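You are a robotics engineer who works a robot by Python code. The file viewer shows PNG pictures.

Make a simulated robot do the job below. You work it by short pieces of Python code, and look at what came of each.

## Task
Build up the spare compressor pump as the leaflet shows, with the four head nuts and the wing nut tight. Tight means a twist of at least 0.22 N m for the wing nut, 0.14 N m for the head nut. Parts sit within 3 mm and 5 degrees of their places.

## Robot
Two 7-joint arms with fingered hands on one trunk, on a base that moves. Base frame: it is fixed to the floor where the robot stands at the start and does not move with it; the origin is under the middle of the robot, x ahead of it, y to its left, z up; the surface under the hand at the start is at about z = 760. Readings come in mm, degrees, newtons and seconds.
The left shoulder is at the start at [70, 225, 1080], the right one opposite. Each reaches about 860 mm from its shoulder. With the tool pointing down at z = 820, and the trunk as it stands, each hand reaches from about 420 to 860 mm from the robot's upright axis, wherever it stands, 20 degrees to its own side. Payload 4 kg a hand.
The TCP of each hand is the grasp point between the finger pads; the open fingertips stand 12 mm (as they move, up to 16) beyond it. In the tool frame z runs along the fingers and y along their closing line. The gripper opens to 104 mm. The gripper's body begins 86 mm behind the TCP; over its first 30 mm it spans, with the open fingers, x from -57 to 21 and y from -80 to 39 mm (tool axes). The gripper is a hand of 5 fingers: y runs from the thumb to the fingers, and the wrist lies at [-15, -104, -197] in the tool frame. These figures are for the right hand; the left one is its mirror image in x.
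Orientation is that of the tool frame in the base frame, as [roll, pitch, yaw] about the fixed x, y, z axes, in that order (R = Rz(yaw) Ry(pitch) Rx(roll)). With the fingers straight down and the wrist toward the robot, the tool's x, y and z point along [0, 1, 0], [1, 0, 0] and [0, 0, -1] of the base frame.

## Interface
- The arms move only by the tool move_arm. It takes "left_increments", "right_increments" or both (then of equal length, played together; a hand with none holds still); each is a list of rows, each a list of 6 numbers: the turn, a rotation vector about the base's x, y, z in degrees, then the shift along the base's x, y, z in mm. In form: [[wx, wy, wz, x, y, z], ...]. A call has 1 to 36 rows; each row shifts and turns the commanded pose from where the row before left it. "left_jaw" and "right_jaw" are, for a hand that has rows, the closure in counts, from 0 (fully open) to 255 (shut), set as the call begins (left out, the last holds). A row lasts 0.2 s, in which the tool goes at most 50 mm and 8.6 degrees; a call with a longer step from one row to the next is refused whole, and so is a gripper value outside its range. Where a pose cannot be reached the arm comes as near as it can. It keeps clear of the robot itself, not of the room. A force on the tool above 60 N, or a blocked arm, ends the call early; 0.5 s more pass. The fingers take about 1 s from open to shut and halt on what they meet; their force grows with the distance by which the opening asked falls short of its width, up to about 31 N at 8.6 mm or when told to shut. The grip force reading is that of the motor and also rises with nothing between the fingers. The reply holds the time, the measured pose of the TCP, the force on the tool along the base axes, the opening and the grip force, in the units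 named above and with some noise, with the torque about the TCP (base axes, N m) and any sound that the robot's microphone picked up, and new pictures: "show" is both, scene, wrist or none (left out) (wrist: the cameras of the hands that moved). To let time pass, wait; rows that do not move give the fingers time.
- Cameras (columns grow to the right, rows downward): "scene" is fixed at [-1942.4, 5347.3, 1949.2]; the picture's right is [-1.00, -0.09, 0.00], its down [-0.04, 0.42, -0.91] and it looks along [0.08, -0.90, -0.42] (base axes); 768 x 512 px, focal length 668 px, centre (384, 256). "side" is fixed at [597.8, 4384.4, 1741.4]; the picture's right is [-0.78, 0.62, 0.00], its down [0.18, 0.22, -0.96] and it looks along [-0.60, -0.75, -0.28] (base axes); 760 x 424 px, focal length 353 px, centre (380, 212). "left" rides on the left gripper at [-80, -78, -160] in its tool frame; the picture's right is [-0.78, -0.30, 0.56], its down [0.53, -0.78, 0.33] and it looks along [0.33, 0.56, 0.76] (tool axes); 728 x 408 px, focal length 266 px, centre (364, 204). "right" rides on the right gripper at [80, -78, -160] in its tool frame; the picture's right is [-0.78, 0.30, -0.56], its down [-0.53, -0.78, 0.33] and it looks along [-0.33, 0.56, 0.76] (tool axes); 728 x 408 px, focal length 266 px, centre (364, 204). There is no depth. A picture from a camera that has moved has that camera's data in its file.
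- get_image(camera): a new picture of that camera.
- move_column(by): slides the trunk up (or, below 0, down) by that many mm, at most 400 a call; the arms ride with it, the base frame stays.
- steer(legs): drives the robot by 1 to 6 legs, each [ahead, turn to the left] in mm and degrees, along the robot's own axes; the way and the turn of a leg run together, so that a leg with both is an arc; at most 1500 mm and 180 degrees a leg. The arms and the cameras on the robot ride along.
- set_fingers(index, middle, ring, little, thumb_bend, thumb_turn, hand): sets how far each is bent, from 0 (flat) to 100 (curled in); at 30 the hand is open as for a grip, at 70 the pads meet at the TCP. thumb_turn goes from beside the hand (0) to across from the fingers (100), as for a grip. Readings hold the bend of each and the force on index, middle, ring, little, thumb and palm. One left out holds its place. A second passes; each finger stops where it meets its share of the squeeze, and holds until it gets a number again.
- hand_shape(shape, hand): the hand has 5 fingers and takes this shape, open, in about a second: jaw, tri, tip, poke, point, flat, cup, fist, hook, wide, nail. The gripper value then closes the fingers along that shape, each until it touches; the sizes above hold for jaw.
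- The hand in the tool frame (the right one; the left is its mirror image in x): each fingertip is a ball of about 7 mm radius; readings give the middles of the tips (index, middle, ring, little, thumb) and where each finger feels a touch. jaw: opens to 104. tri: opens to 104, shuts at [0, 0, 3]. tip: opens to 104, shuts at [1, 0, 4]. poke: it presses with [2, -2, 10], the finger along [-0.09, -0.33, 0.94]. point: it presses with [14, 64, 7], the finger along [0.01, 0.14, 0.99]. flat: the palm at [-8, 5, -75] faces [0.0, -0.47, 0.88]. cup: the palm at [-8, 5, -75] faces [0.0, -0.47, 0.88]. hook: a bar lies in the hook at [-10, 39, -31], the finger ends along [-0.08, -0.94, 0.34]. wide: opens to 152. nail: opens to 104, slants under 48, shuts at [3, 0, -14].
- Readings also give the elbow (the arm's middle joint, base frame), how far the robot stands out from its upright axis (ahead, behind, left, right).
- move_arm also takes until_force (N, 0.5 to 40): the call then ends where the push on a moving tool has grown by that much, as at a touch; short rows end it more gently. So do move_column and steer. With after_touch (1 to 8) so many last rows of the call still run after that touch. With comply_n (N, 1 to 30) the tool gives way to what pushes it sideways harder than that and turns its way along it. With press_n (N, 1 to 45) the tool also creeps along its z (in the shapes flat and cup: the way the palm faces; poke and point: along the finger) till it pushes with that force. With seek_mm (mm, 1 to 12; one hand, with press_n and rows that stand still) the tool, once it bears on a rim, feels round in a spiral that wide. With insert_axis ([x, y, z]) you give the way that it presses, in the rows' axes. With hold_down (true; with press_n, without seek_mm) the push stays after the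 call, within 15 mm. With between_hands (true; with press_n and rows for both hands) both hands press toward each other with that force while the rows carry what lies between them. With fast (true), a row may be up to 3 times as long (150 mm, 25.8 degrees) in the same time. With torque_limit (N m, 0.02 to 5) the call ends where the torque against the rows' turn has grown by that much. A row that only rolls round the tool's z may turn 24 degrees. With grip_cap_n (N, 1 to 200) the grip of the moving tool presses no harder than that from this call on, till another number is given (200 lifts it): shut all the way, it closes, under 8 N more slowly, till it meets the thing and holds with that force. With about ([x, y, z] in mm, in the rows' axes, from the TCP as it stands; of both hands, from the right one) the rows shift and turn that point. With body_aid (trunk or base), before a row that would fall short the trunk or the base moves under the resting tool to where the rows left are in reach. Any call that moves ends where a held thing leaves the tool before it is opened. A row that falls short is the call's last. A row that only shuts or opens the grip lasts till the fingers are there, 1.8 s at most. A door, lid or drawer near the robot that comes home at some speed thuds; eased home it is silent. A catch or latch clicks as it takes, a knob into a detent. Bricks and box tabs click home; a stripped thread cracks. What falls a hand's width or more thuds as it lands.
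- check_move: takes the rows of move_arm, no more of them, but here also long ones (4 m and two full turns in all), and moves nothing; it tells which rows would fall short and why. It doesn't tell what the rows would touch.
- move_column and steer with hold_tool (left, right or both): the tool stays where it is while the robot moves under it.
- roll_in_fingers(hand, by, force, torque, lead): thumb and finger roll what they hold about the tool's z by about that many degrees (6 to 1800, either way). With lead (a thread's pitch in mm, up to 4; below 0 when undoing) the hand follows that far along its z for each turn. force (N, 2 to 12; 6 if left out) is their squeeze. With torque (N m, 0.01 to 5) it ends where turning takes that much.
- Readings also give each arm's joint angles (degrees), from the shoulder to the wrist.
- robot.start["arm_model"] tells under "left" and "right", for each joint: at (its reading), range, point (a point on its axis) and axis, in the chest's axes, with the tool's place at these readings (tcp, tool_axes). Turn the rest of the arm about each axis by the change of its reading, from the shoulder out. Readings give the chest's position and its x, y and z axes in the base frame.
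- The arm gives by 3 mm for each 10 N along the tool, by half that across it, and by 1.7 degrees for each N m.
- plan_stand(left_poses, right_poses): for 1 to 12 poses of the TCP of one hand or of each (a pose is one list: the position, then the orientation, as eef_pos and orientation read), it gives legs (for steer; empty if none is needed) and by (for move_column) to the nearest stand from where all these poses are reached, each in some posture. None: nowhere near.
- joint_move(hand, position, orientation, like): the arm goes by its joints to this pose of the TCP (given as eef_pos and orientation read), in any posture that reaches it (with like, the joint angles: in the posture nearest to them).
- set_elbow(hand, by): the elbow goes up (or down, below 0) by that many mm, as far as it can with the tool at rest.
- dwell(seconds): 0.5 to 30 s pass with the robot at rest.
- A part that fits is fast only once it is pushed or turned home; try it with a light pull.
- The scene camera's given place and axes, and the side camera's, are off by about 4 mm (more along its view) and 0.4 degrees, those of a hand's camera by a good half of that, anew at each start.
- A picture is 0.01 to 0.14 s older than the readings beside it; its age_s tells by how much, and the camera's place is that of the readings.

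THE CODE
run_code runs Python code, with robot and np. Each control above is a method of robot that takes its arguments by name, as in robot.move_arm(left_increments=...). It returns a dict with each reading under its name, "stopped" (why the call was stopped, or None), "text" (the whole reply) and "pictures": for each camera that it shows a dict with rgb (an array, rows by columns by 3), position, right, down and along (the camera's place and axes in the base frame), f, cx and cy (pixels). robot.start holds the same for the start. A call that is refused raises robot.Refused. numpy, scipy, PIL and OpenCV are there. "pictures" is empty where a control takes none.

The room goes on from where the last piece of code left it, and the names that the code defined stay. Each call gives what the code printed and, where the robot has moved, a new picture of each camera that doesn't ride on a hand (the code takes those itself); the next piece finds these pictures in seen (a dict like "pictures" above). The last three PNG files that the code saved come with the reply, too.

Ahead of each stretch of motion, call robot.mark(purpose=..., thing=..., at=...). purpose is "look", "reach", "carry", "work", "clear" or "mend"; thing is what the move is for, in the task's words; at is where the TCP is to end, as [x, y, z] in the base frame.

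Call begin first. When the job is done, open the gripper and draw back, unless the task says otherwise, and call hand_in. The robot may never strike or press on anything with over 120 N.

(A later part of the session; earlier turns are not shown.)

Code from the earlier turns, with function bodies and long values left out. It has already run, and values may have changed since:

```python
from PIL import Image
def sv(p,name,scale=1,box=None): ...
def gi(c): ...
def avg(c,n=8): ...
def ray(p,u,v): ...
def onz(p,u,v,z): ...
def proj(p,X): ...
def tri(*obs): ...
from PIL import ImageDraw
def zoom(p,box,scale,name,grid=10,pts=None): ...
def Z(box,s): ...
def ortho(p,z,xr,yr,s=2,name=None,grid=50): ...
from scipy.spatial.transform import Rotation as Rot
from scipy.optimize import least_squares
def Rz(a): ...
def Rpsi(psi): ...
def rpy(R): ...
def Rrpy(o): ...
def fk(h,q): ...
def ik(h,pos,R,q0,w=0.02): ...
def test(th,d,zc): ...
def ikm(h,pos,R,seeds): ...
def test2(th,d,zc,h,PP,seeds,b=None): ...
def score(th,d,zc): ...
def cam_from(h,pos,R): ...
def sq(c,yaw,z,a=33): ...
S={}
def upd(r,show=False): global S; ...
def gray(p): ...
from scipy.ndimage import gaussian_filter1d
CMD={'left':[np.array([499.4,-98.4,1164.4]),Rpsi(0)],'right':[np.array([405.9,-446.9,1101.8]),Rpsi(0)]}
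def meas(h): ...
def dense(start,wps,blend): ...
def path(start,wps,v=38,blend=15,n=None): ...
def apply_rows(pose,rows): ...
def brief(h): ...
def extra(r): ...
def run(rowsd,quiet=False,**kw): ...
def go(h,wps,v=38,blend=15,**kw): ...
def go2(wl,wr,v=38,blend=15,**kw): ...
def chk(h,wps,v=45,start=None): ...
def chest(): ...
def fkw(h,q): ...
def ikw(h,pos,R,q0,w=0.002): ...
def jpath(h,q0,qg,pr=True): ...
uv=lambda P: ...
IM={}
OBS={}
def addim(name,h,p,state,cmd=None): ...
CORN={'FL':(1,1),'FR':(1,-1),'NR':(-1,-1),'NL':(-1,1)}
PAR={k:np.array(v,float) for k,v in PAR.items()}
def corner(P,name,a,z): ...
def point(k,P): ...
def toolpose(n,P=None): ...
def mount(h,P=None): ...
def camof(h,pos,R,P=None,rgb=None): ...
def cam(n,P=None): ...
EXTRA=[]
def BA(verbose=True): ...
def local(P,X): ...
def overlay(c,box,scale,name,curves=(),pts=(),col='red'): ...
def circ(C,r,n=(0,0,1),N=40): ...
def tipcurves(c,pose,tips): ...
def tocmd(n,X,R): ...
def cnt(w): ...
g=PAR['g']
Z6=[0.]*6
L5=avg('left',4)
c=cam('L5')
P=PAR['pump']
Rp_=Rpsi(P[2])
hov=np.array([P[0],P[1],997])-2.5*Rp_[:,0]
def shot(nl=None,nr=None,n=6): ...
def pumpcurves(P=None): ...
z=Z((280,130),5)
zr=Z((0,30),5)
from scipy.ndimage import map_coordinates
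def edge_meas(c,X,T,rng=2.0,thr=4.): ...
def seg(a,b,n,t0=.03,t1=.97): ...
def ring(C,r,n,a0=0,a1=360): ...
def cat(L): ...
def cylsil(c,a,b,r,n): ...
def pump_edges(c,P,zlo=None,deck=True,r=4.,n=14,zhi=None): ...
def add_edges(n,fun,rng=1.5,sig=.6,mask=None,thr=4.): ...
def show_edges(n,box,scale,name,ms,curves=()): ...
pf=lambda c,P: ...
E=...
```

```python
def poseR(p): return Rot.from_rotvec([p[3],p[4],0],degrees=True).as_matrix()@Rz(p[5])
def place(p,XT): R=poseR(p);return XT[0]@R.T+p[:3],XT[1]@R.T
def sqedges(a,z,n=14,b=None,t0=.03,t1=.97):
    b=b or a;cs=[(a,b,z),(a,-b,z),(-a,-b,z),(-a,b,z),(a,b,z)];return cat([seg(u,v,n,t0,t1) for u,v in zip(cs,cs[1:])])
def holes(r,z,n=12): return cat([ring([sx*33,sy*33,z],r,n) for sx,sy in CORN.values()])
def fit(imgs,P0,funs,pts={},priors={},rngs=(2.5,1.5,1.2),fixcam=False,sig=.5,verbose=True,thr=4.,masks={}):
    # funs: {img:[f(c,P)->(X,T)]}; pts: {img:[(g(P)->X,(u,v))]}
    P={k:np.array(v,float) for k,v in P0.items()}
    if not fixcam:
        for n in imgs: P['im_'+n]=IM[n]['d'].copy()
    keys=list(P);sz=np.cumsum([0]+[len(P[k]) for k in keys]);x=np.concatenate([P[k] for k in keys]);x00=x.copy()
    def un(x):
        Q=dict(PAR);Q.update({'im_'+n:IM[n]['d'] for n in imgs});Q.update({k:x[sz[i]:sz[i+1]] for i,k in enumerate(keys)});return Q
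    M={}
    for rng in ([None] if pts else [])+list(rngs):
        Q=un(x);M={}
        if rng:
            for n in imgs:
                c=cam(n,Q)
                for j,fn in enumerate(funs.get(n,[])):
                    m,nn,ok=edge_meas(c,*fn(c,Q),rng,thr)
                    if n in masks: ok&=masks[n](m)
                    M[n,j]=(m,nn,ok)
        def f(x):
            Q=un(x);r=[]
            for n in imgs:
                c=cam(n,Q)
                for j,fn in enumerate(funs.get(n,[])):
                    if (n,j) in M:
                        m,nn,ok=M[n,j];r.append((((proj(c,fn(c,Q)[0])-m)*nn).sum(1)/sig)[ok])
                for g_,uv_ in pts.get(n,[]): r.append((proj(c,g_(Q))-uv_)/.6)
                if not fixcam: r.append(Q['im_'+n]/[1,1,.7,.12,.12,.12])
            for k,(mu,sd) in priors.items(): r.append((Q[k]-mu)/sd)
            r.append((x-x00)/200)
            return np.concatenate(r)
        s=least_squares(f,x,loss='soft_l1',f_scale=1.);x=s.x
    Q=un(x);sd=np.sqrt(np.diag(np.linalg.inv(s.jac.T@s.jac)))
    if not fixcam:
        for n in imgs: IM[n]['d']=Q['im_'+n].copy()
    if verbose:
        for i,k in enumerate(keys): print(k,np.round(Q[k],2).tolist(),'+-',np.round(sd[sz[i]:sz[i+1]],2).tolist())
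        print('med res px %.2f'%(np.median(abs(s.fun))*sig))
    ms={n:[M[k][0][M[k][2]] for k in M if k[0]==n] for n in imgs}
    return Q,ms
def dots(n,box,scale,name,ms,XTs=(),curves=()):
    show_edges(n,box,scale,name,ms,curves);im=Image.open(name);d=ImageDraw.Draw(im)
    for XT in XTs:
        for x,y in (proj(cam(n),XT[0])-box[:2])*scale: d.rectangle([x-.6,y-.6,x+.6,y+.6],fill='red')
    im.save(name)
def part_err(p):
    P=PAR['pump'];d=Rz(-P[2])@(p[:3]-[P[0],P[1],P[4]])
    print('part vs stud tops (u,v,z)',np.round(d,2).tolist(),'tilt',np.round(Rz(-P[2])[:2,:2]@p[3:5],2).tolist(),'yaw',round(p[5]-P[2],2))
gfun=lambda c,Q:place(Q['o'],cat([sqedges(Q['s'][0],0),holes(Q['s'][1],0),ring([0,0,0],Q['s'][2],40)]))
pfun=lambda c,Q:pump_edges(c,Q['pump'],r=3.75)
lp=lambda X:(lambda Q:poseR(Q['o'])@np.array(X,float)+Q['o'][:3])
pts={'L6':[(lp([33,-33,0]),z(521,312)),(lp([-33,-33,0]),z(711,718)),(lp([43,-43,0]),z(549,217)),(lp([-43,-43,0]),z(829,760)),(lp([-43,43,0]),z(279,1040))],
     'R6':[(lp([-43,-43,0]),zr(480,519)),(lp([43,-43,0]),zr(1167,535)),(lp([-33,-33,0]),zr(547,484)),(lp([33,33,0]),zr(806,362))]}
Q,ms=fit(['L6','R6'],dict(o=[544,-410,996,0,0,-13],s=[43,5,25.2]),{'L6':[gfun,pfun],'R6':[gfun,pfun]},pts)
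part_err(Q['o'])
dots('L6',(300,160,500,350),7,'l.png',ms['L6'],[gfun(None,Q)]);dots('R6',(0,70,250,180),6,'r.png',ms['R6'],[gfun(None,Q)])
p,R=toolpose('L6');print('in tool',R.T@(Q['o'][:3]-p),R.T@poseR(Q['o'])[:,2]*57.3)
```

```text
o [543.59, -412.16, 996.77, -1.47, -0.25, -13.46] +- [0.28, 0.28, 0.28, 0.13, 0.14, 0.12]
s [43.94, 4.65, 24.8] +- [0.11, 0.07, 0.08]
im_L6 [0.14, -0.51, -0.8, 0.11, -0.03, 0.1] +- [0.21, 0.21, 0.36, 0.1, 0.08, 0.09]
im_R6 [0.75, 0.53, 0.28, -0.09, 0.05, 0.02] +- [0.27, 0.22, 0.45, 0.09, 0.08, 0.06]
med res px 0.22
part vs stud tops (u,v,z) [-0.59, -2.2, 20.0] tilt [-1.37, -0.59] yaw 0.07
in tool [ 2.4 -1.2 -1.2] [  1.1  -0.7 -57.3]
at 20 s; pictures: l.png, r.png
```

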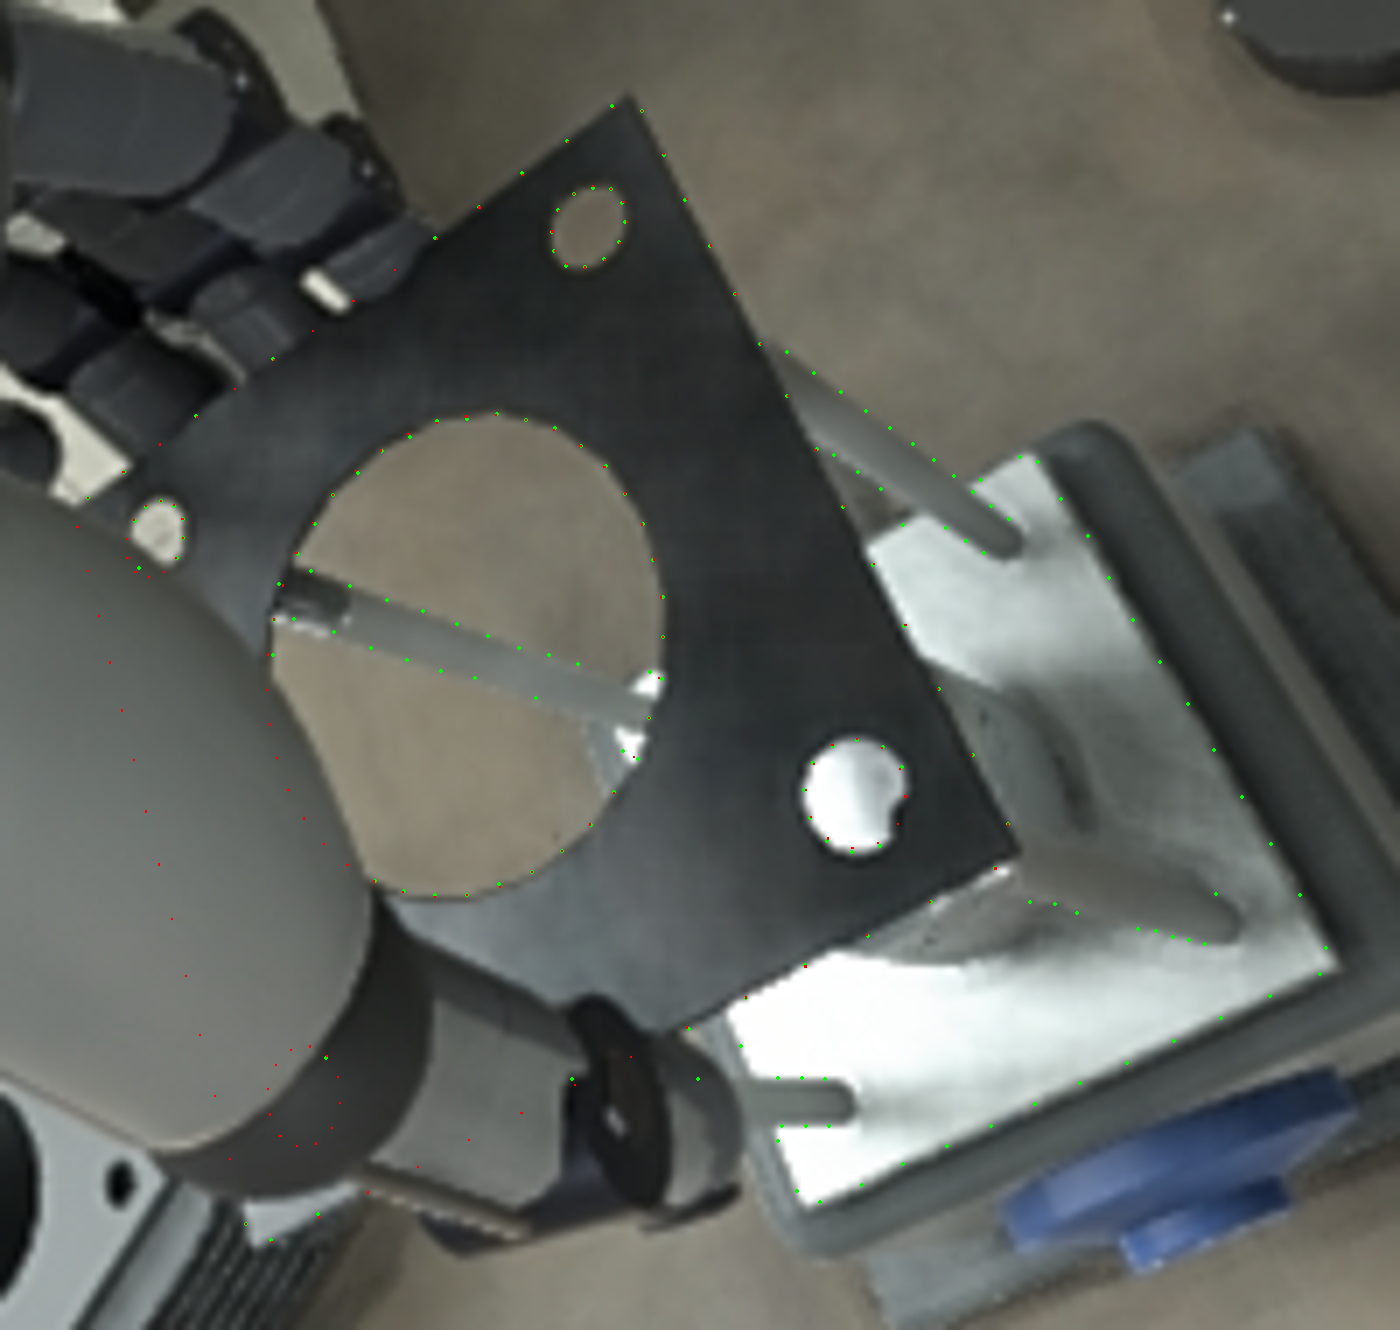

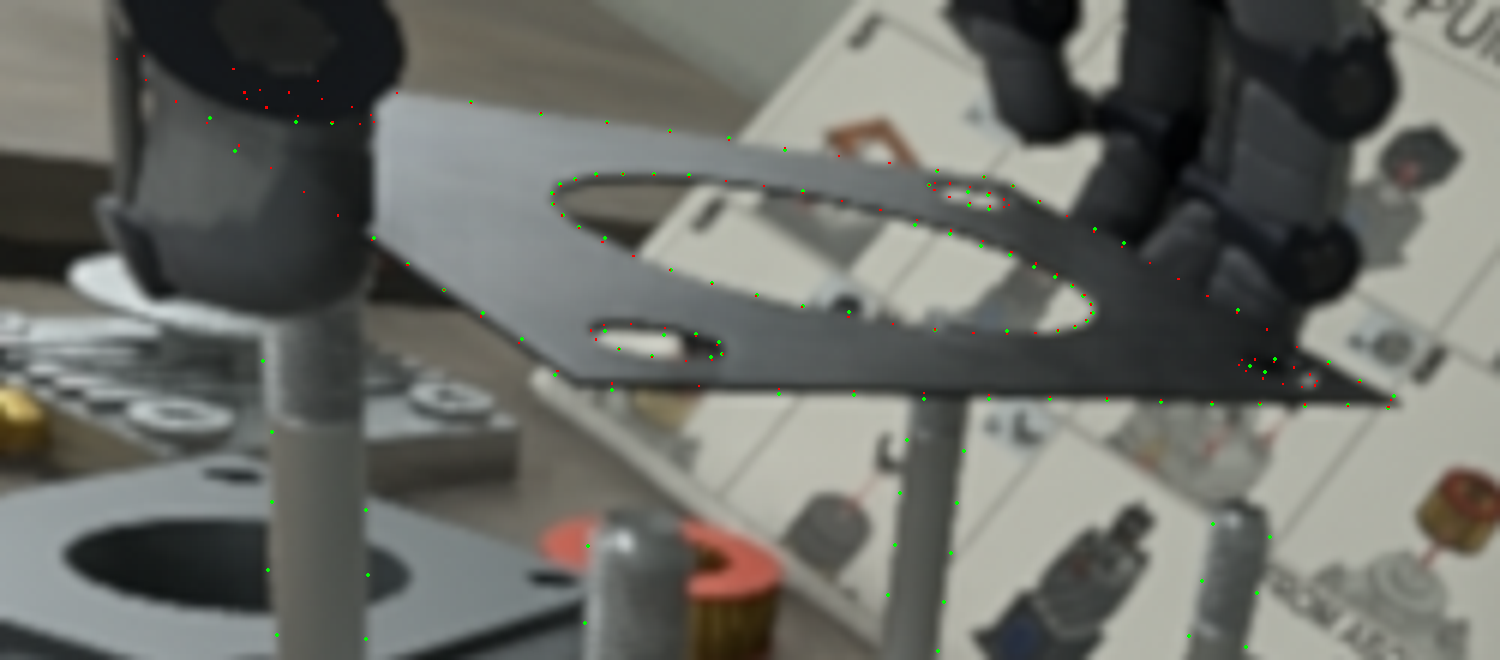

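```python
def align(h,o,ztop,n,yaw=None,xy=None):
    # commanded pose that brings the held part (pose o, seen in picture n) level over the pump with its origin at height ztop
    P=PAR['pump'];Rt=Rz(P[2] if yaw is None else yaw);dR=Rt@poseR(o).T
    p,R=toolpose(n);X=np.array([*(P[:2] if xy is None else xy),ztop])+dR@(p-o[:3])
    return (IM[n]['cmd'][0]+X-p,dR@IM[n]['cmd'][1])
GO=Q['o'].copy();GS=Q['s'].copy()
t=align('left',GO,PAR['pump'][4]+3.5,'L6');print(t[0],rpy(t[1]))
go('left',[t],v=10)
shot('L7','R7')
def predict(o,n0,n1):
    p0,R0_=toolpose(n0);p1,R1_=toolpose(n1);dR=R1_@R0_.T;Rn=dR@poseR(o)
    yaw=np.degrees(np.arctan2(Rn[1,0],Rn[0,0]));tl=Rot.from_matrix(Rn@Rz(-yaw)).as_rotvec(degrees=True)
    return np.r_[p1+dR@(o[:3]-p0),tl[:2],yaw]
IM['R7']['d']=IM['R6']['d'].copy()
Q,ms=fit(['L7','R7'],dict(o=predict(GO,'L6','L7'),s=GS),{'L7':[gfun,pfun],'R7':[gfun,pfun]},rngs=(3,2,1.5,1.2))
part_err(Q['o'])
dots('L7',(300,160,500,350),7,'l.png',ms['L7'],[gfun(None,Q)]);dots('R7',(0,70,250,200),6,'r.png',ms['R7'],[gfun(None,Q)])
```

```text
[ 545.2 -411.1  980.4] [-179.4   -1.4   76.3]
left t 21.6 pos [543.9, -409.9, 980.9] cmd [ 545.2 -411.1  980.4] rpy [-179.3, -1.2, 76.2] F [0.5, 0.0, -0.6] T [0.0, -0.03, -0.01] 
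  w 82.0 gf 6.6 [4.6, 0.7, 1.5, 0.0, 6.9, 0.0] q [104.7, -9.2, -94.9, 52.5, -109.9, 86.2, -102.7] el [435.7, -64.2, 1157.2] chest z 1076.2
  >> left_touch: [[-6.1, 42.9, -0.5], [11.1, 43.0, 0.9], [26.6, 43.3, 0.2], -, [-0.9, -45.2, -0.4]] | left joints allow a turn about the tool's z of: [60.0, -20.0]
o [543.96, -409.97, 981.17, 0.58, 0.15, -13.22] +- [0.27, 0.24, 0.28, 0.14, 0.14, 0.13]
s [44.01, 4.66, 24.9] +- [0.11, 0.08, 0.08]
im_L7 [0.97, -1.65, -0.77, -0.02, -0.07, 0.0] +- [0.2, 0.17, 0.35, 0.09, 0.09, 0.08]
im_R7 [0.83, 0.5, 0.21, -0.07, 0.03, -0.04] +- [0.28, 0.23, 0.43, 0.09, 0.08, 0.06]
med res px 0.22
part vs stud tops (u,v,z) [-0.75, 0.02, 4.4] tilt [0.53, 0.28] yaw 0.31
at 22 s; pictures: scene, side, l.png, r.png
```

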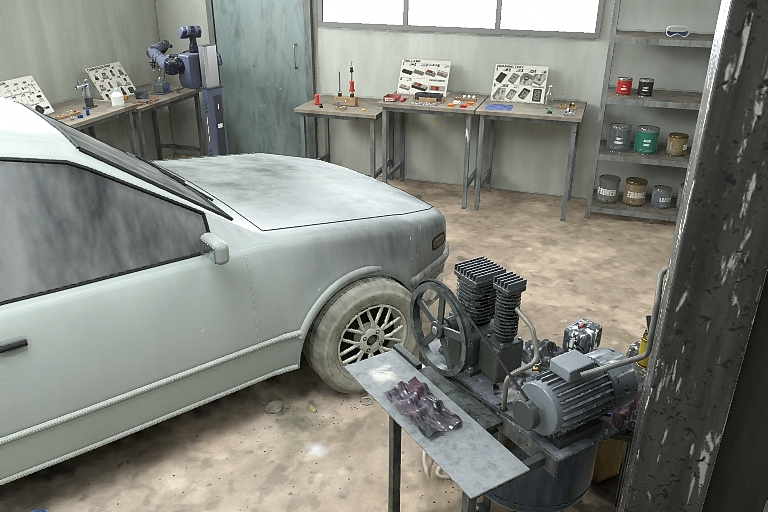

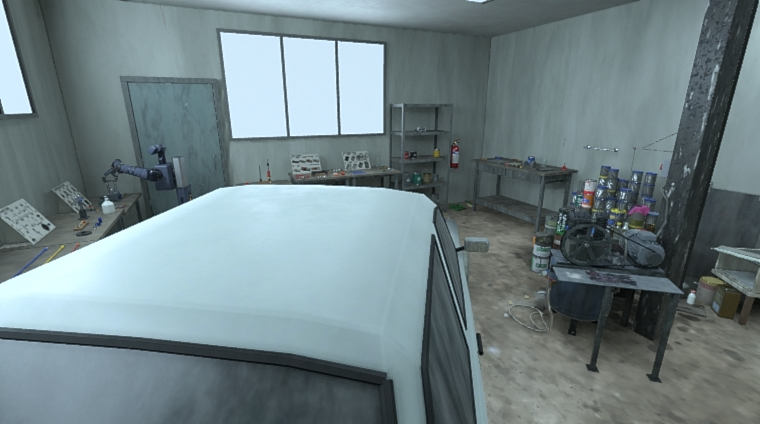

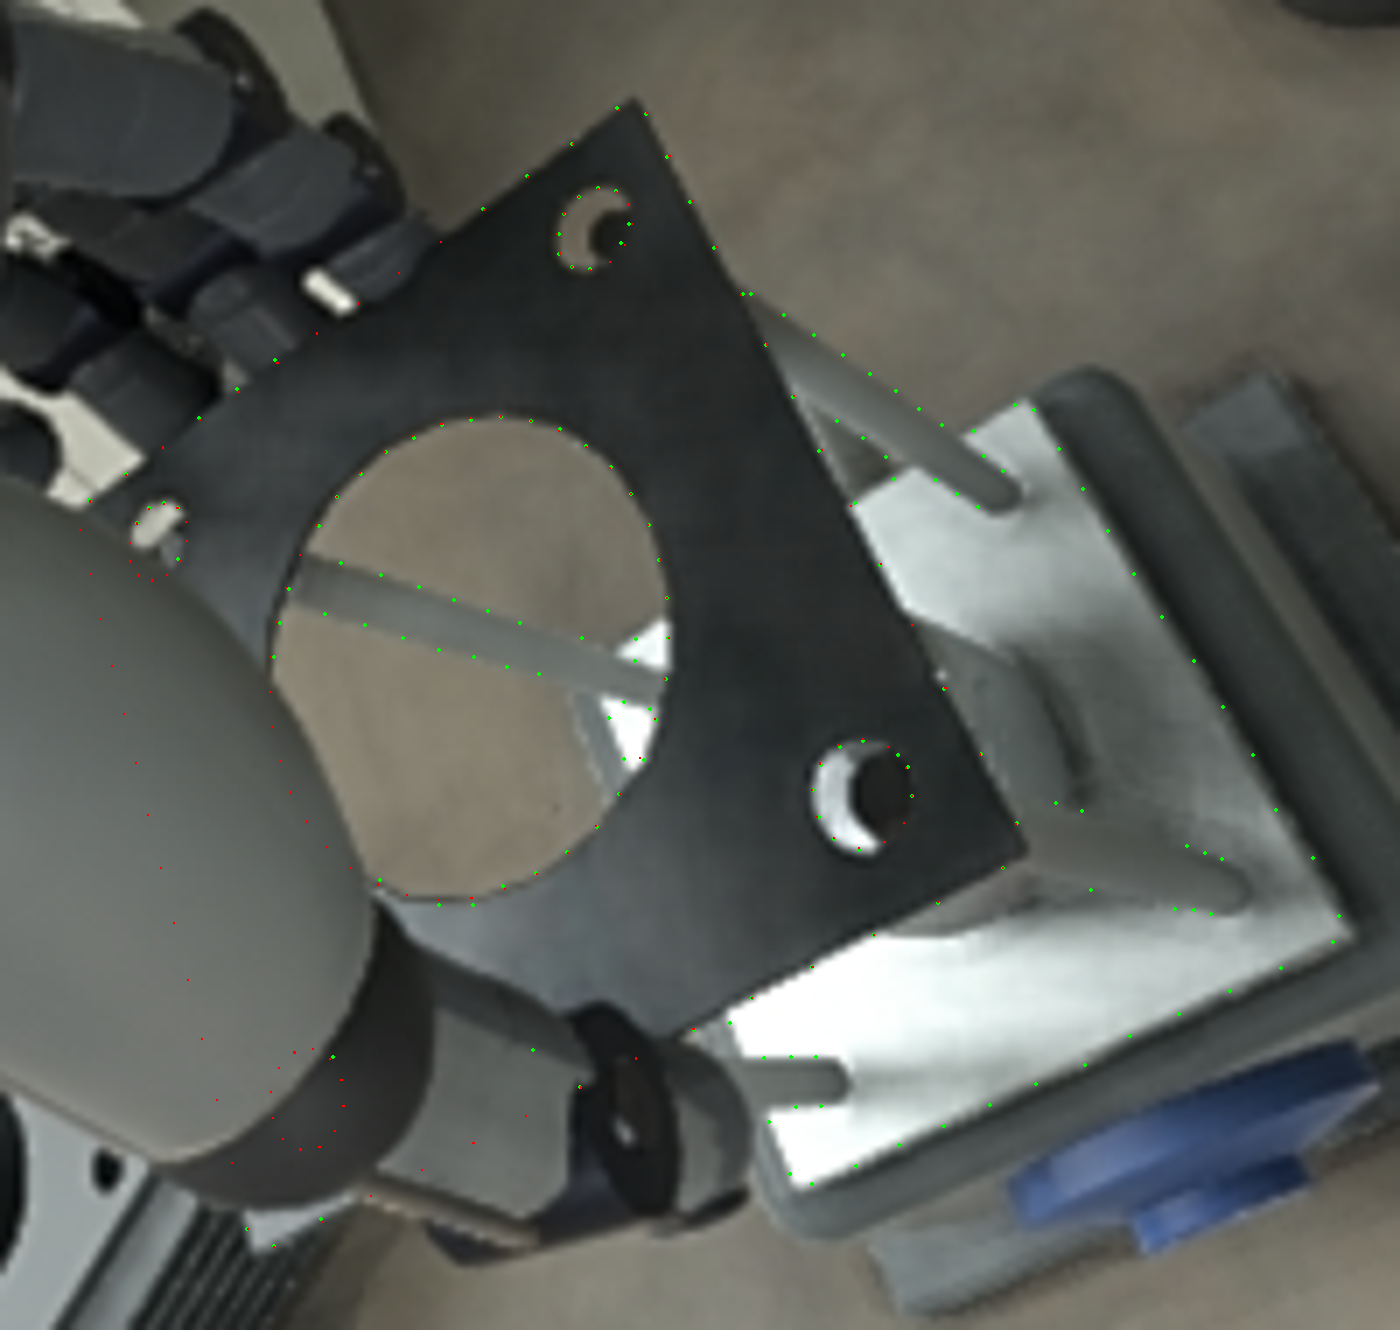

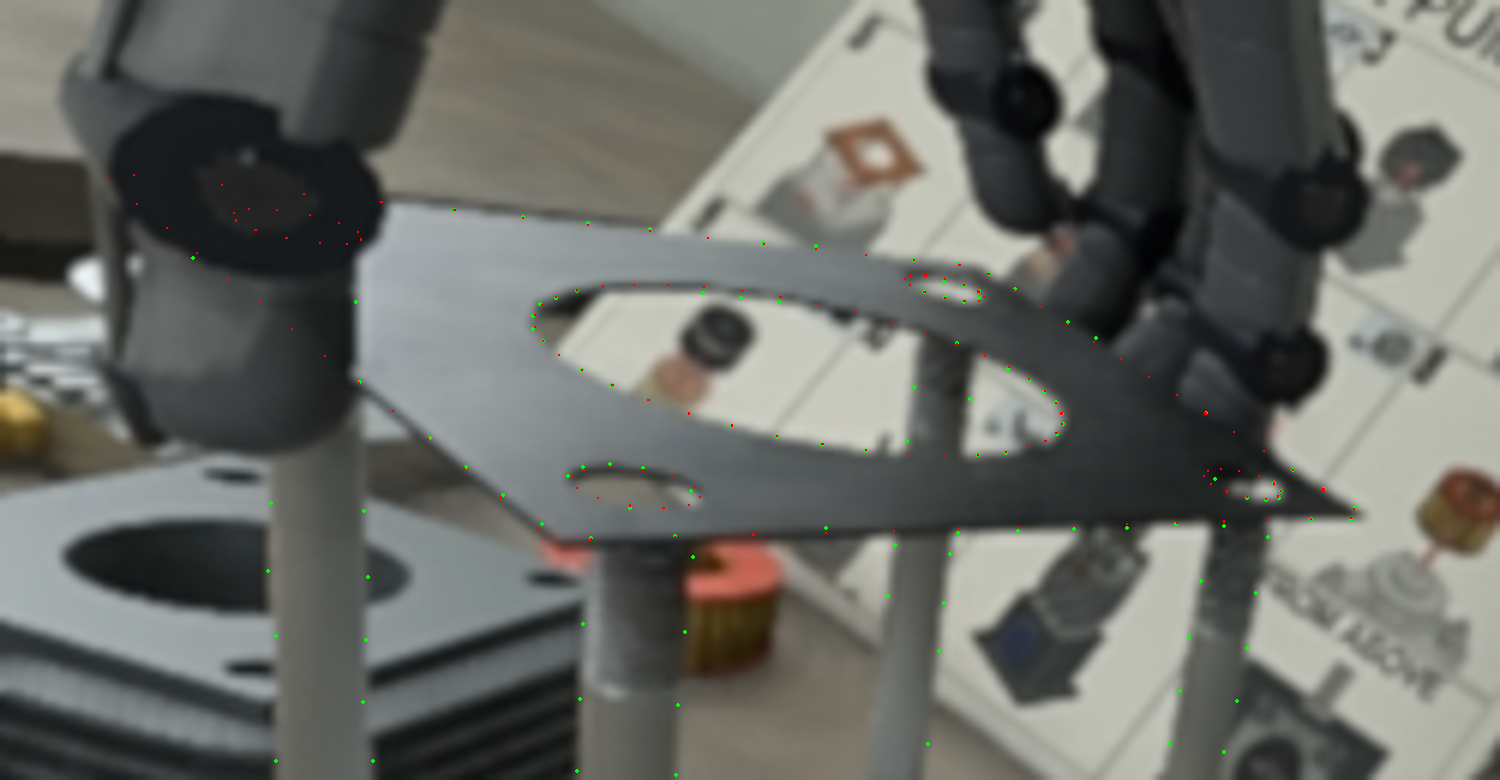

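```python
o=Q['o'].copy()
t1=align('left',o,PAR['pump'][4]+2.8,'L7');t2=align('left',o,PAR['pump'][4]-46,'L7')
rows=path(CMD['left'],[t1],v=5,n=1)+[[0,0,0,0,0,-48.8/10]]*10
run({'left':rows},until_force=3)
shot('L8','R8',3)
IM['R8']['d']=IM['R7']['d'].copy()
zoom(cam('L8'),(260,120,560,380),4,'l.png',0);zoom(cam('R8'),(0,0,300,330),4,'r.png',0)
```

```text
left t 24.2 pos [547.2, -411.0, 929.7] cmd [ 545.9 -411.3  930.1] rpy [-179.5, -0.8, 76.2] F [0.1, 0.5, 0.0] T [-0.01, 0.03, -0.03] 
  w 82.6 gf 6.9 [4.3, 0.7, 1.7, 0.1, 6.8, 0.1] q [97.9, -7.6, -93.6, 56.2, -117.0, 84.9, -99.1] el [448.6, -59.6, 1123.1] chest z 1080.1
  >> left_touch: [[-5.6, 43.1, -0.5], [11.0, 42.8, 0.5], [27.2, 43.5, -0.5], -, [-0.5, -44.9, 0.5]] | left joints allow a turn about the tool's z of: [60.0, -20.0]
at 24 s; pictures: scene, side, l.png, r.png
```

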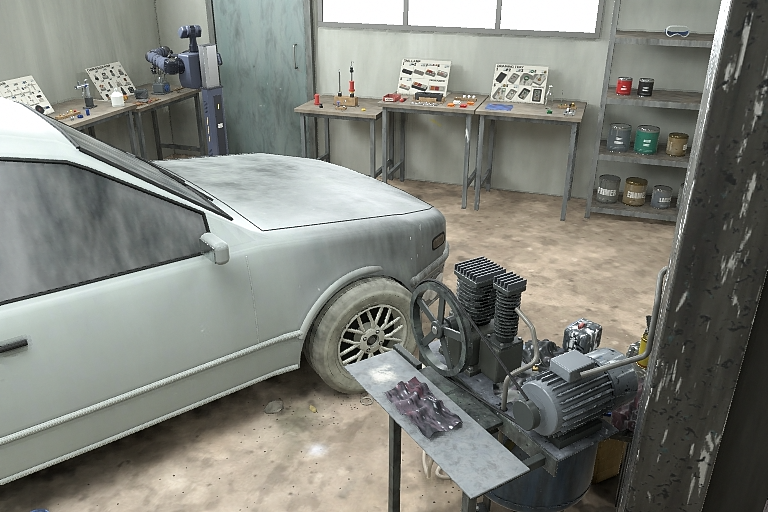

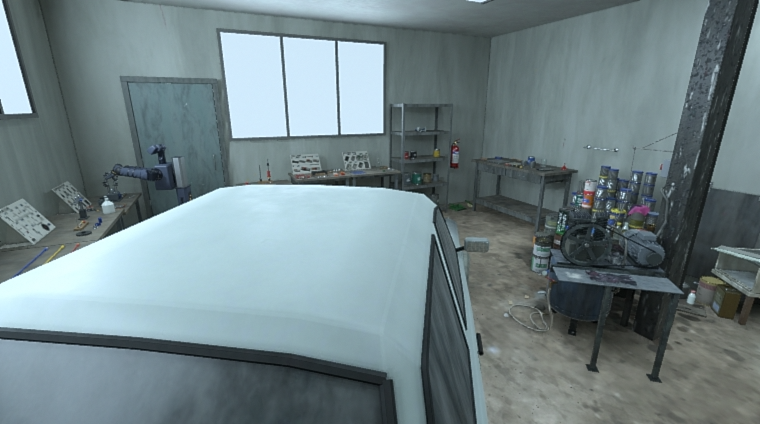

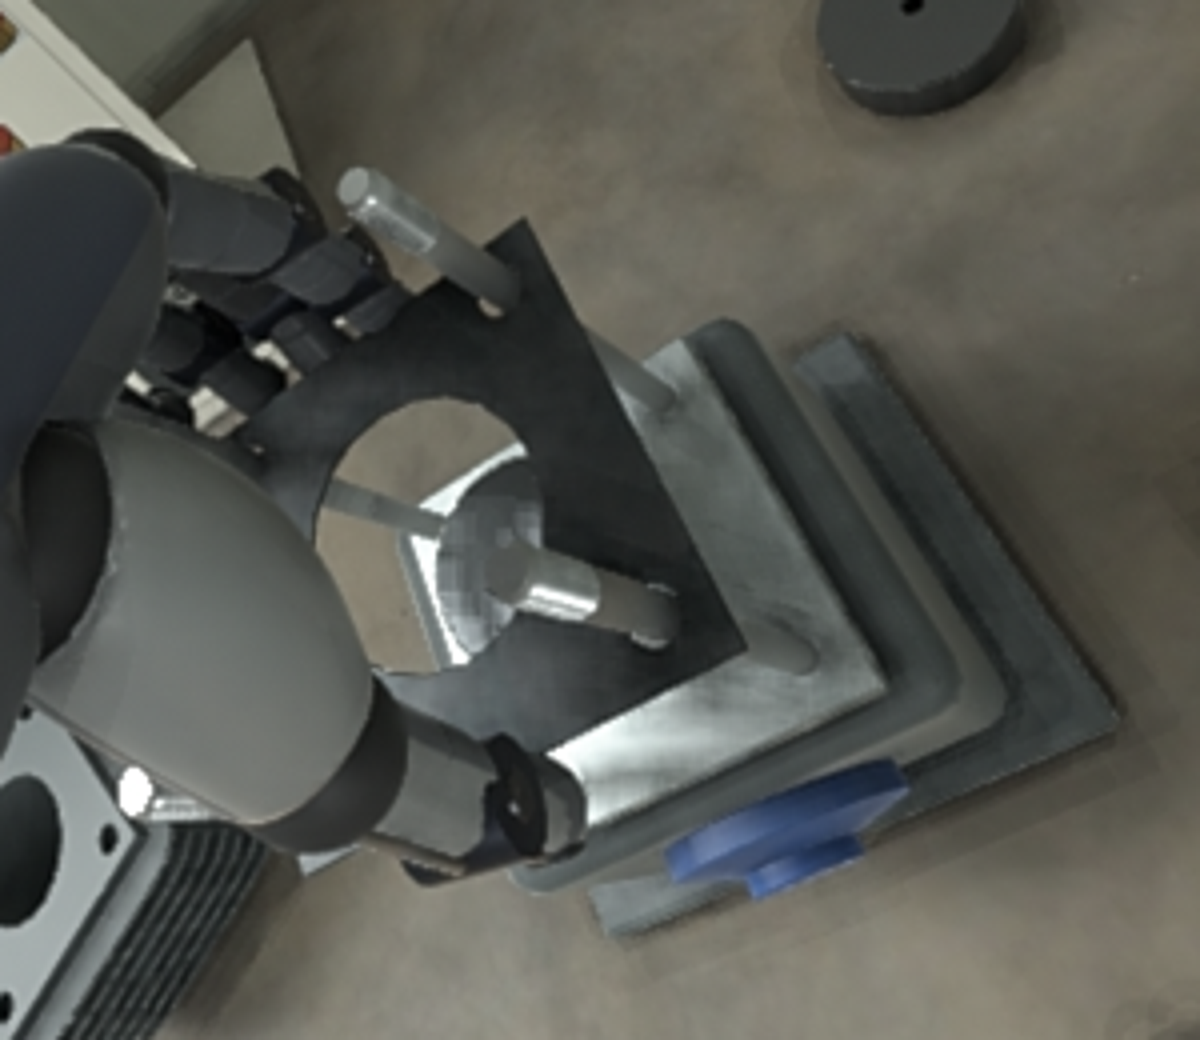

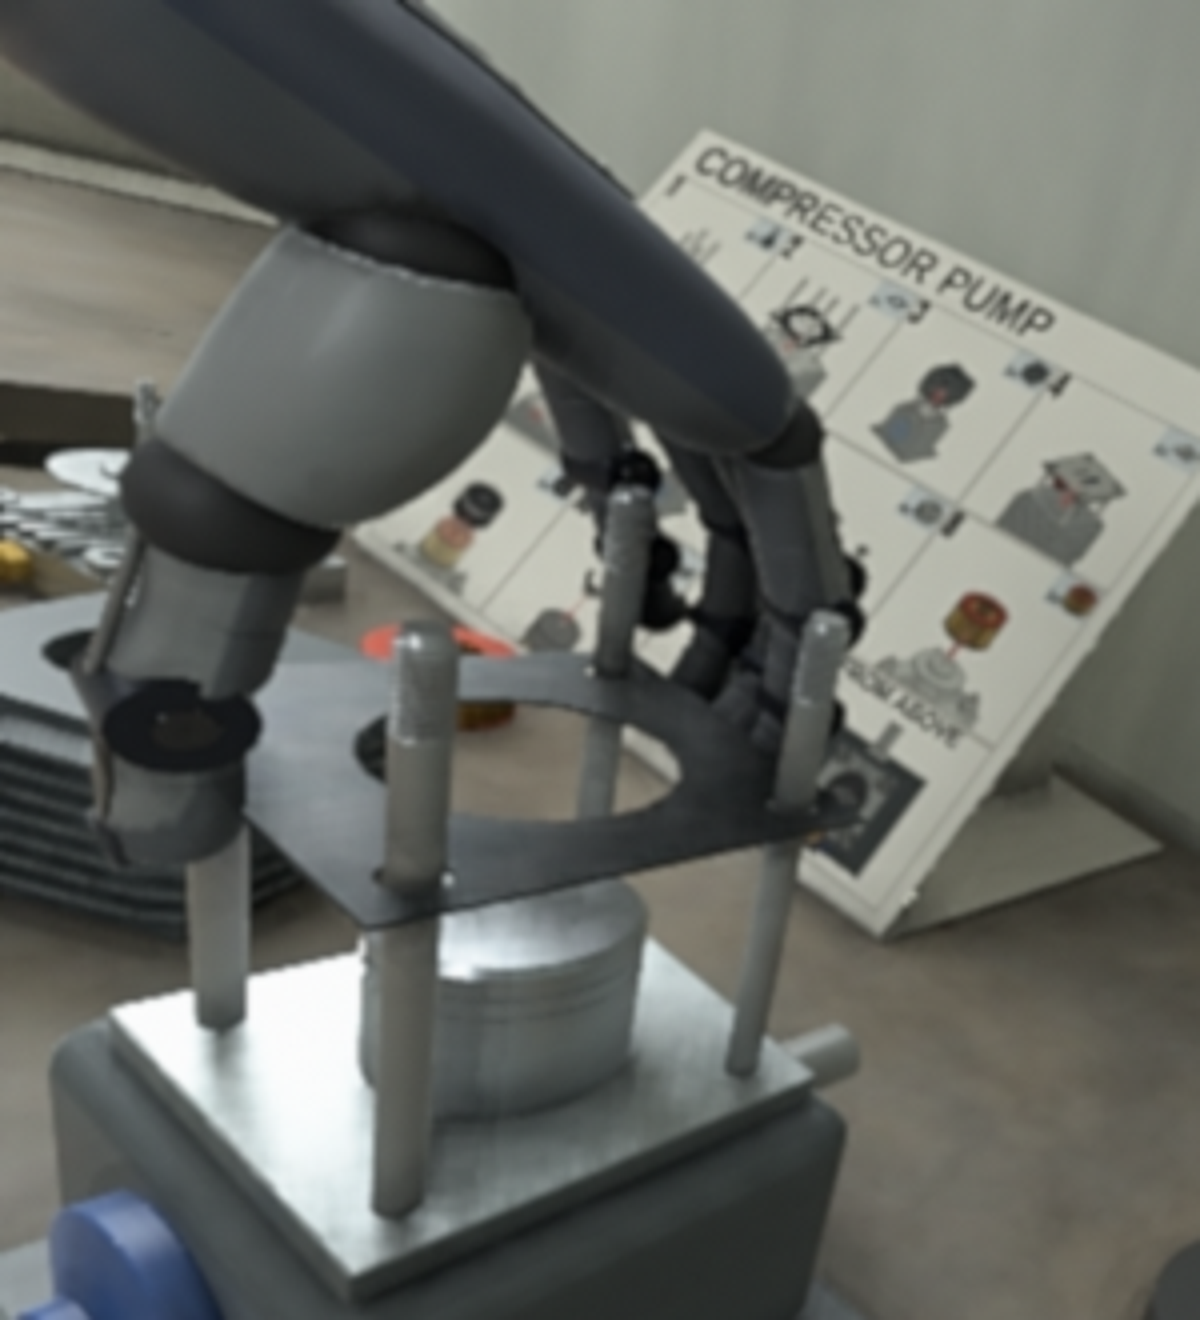

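```python
run({'left':[[0,0,0,0,0,-3.5]]*4},until_force=2.5)
shot(None,'R9',3);IM['R9']['d']=IM['R7']['d'].copy()
zoom(cam('R9'),(0,60,260,300),5,'r.png',0)
```

```text
left t 25.4 pos [545.4, -411.2, 916.4] cmd [ 545.9 -411.3  916.1] rpy [-179.4, -0.9, 76.1] F [1.3, -1.0, 0.3] T [0.05, 0.02, -0.03] 
  w 82.6 gf 7.9 [4.5, 0.7, 2.6, 0.1, 6.7, 0.1] q [96.8, -7.7, -94.5, 56.3, -117.7, 84.0, -98.3] el [448.7, -64.3, 1118.4] chest z 1080.2
  >> left_touch: [[-6.2, 42.7, -0.1], [10.8, 42.5, -0.4], [27.1, 43.6, -0.4], -, [-0.4, -44.8, -0.4]] | left joints allow a turn about the tool's z of: [60.0, -20.0]
at 25 s; pictures: scene, side, r.png
```

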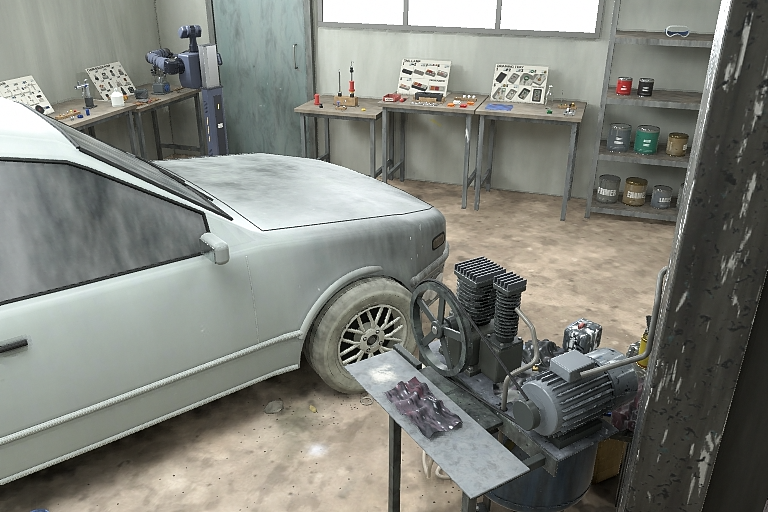

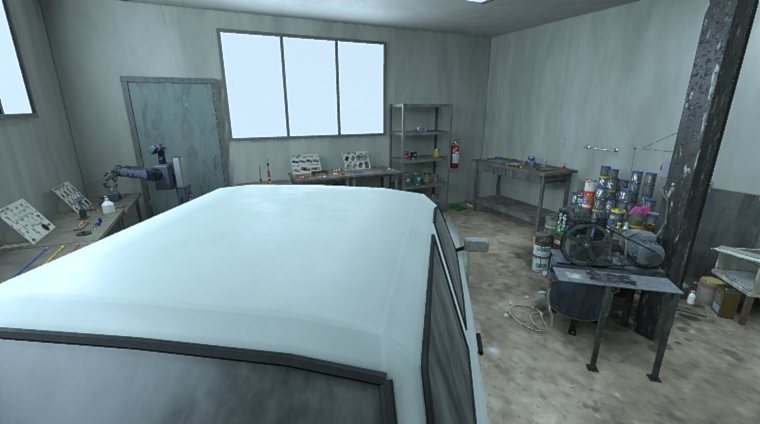

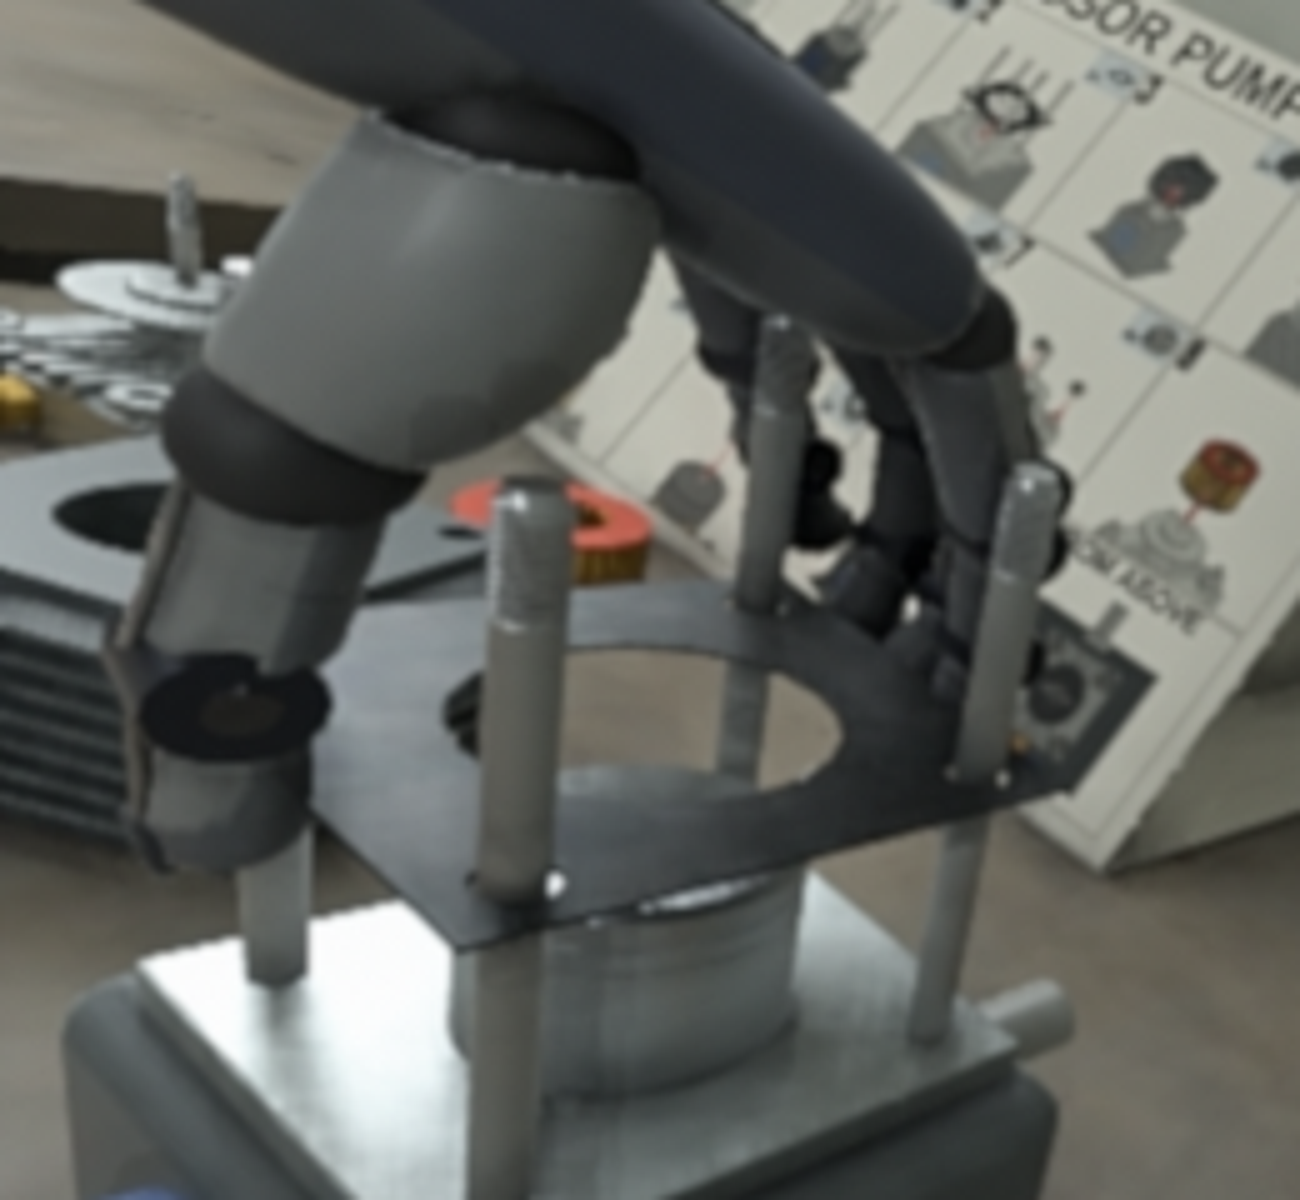

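```python
robot.mark(purpose='clear',thing='base gasket',at=CMD['left'][0].tolist())
r=upd(robot.hand_shape(shape='wide',hand='left'));brief('left');extra(r);print(S['left_fingertips'])
shot('L10','R10',3);IM['R10']['d']=IM['R7']['d'].copy()
zoom(cam('R10'),(0,60,260,340),4,'r.png',0);zoom(cam('L10'),(260,100,560,408),4,'l.png',0)
```

```text
left t 26.3 pos [545.0, -411.1, 916.4] cmd [ 545.9 -411.3  916.1] rpy [-179.4, -0.8, 76.2] F [0.9, 0.4, 0.0] T [-0.03, 0.01, 0.0] 
  w 147.9 gf 0.1 [0.1, 0.0, 0.1, 0.0, 0.1, 0.0] q [96.8, -7.6, -94.5, 56.4, -117.7, 84.0, -98.2] el [448.4, -63.0, 1115.2] chest z 1080.1
[[-6.4, 81.5, -13.7], [11.1, 78.2, -9.7], [28.0, 81.0, -15.0], [45.0, 74.6, -33.6], [-0.4, -81.7, -13.1]]
at 26 s; pictures: scene, side, r.png, l.png
```

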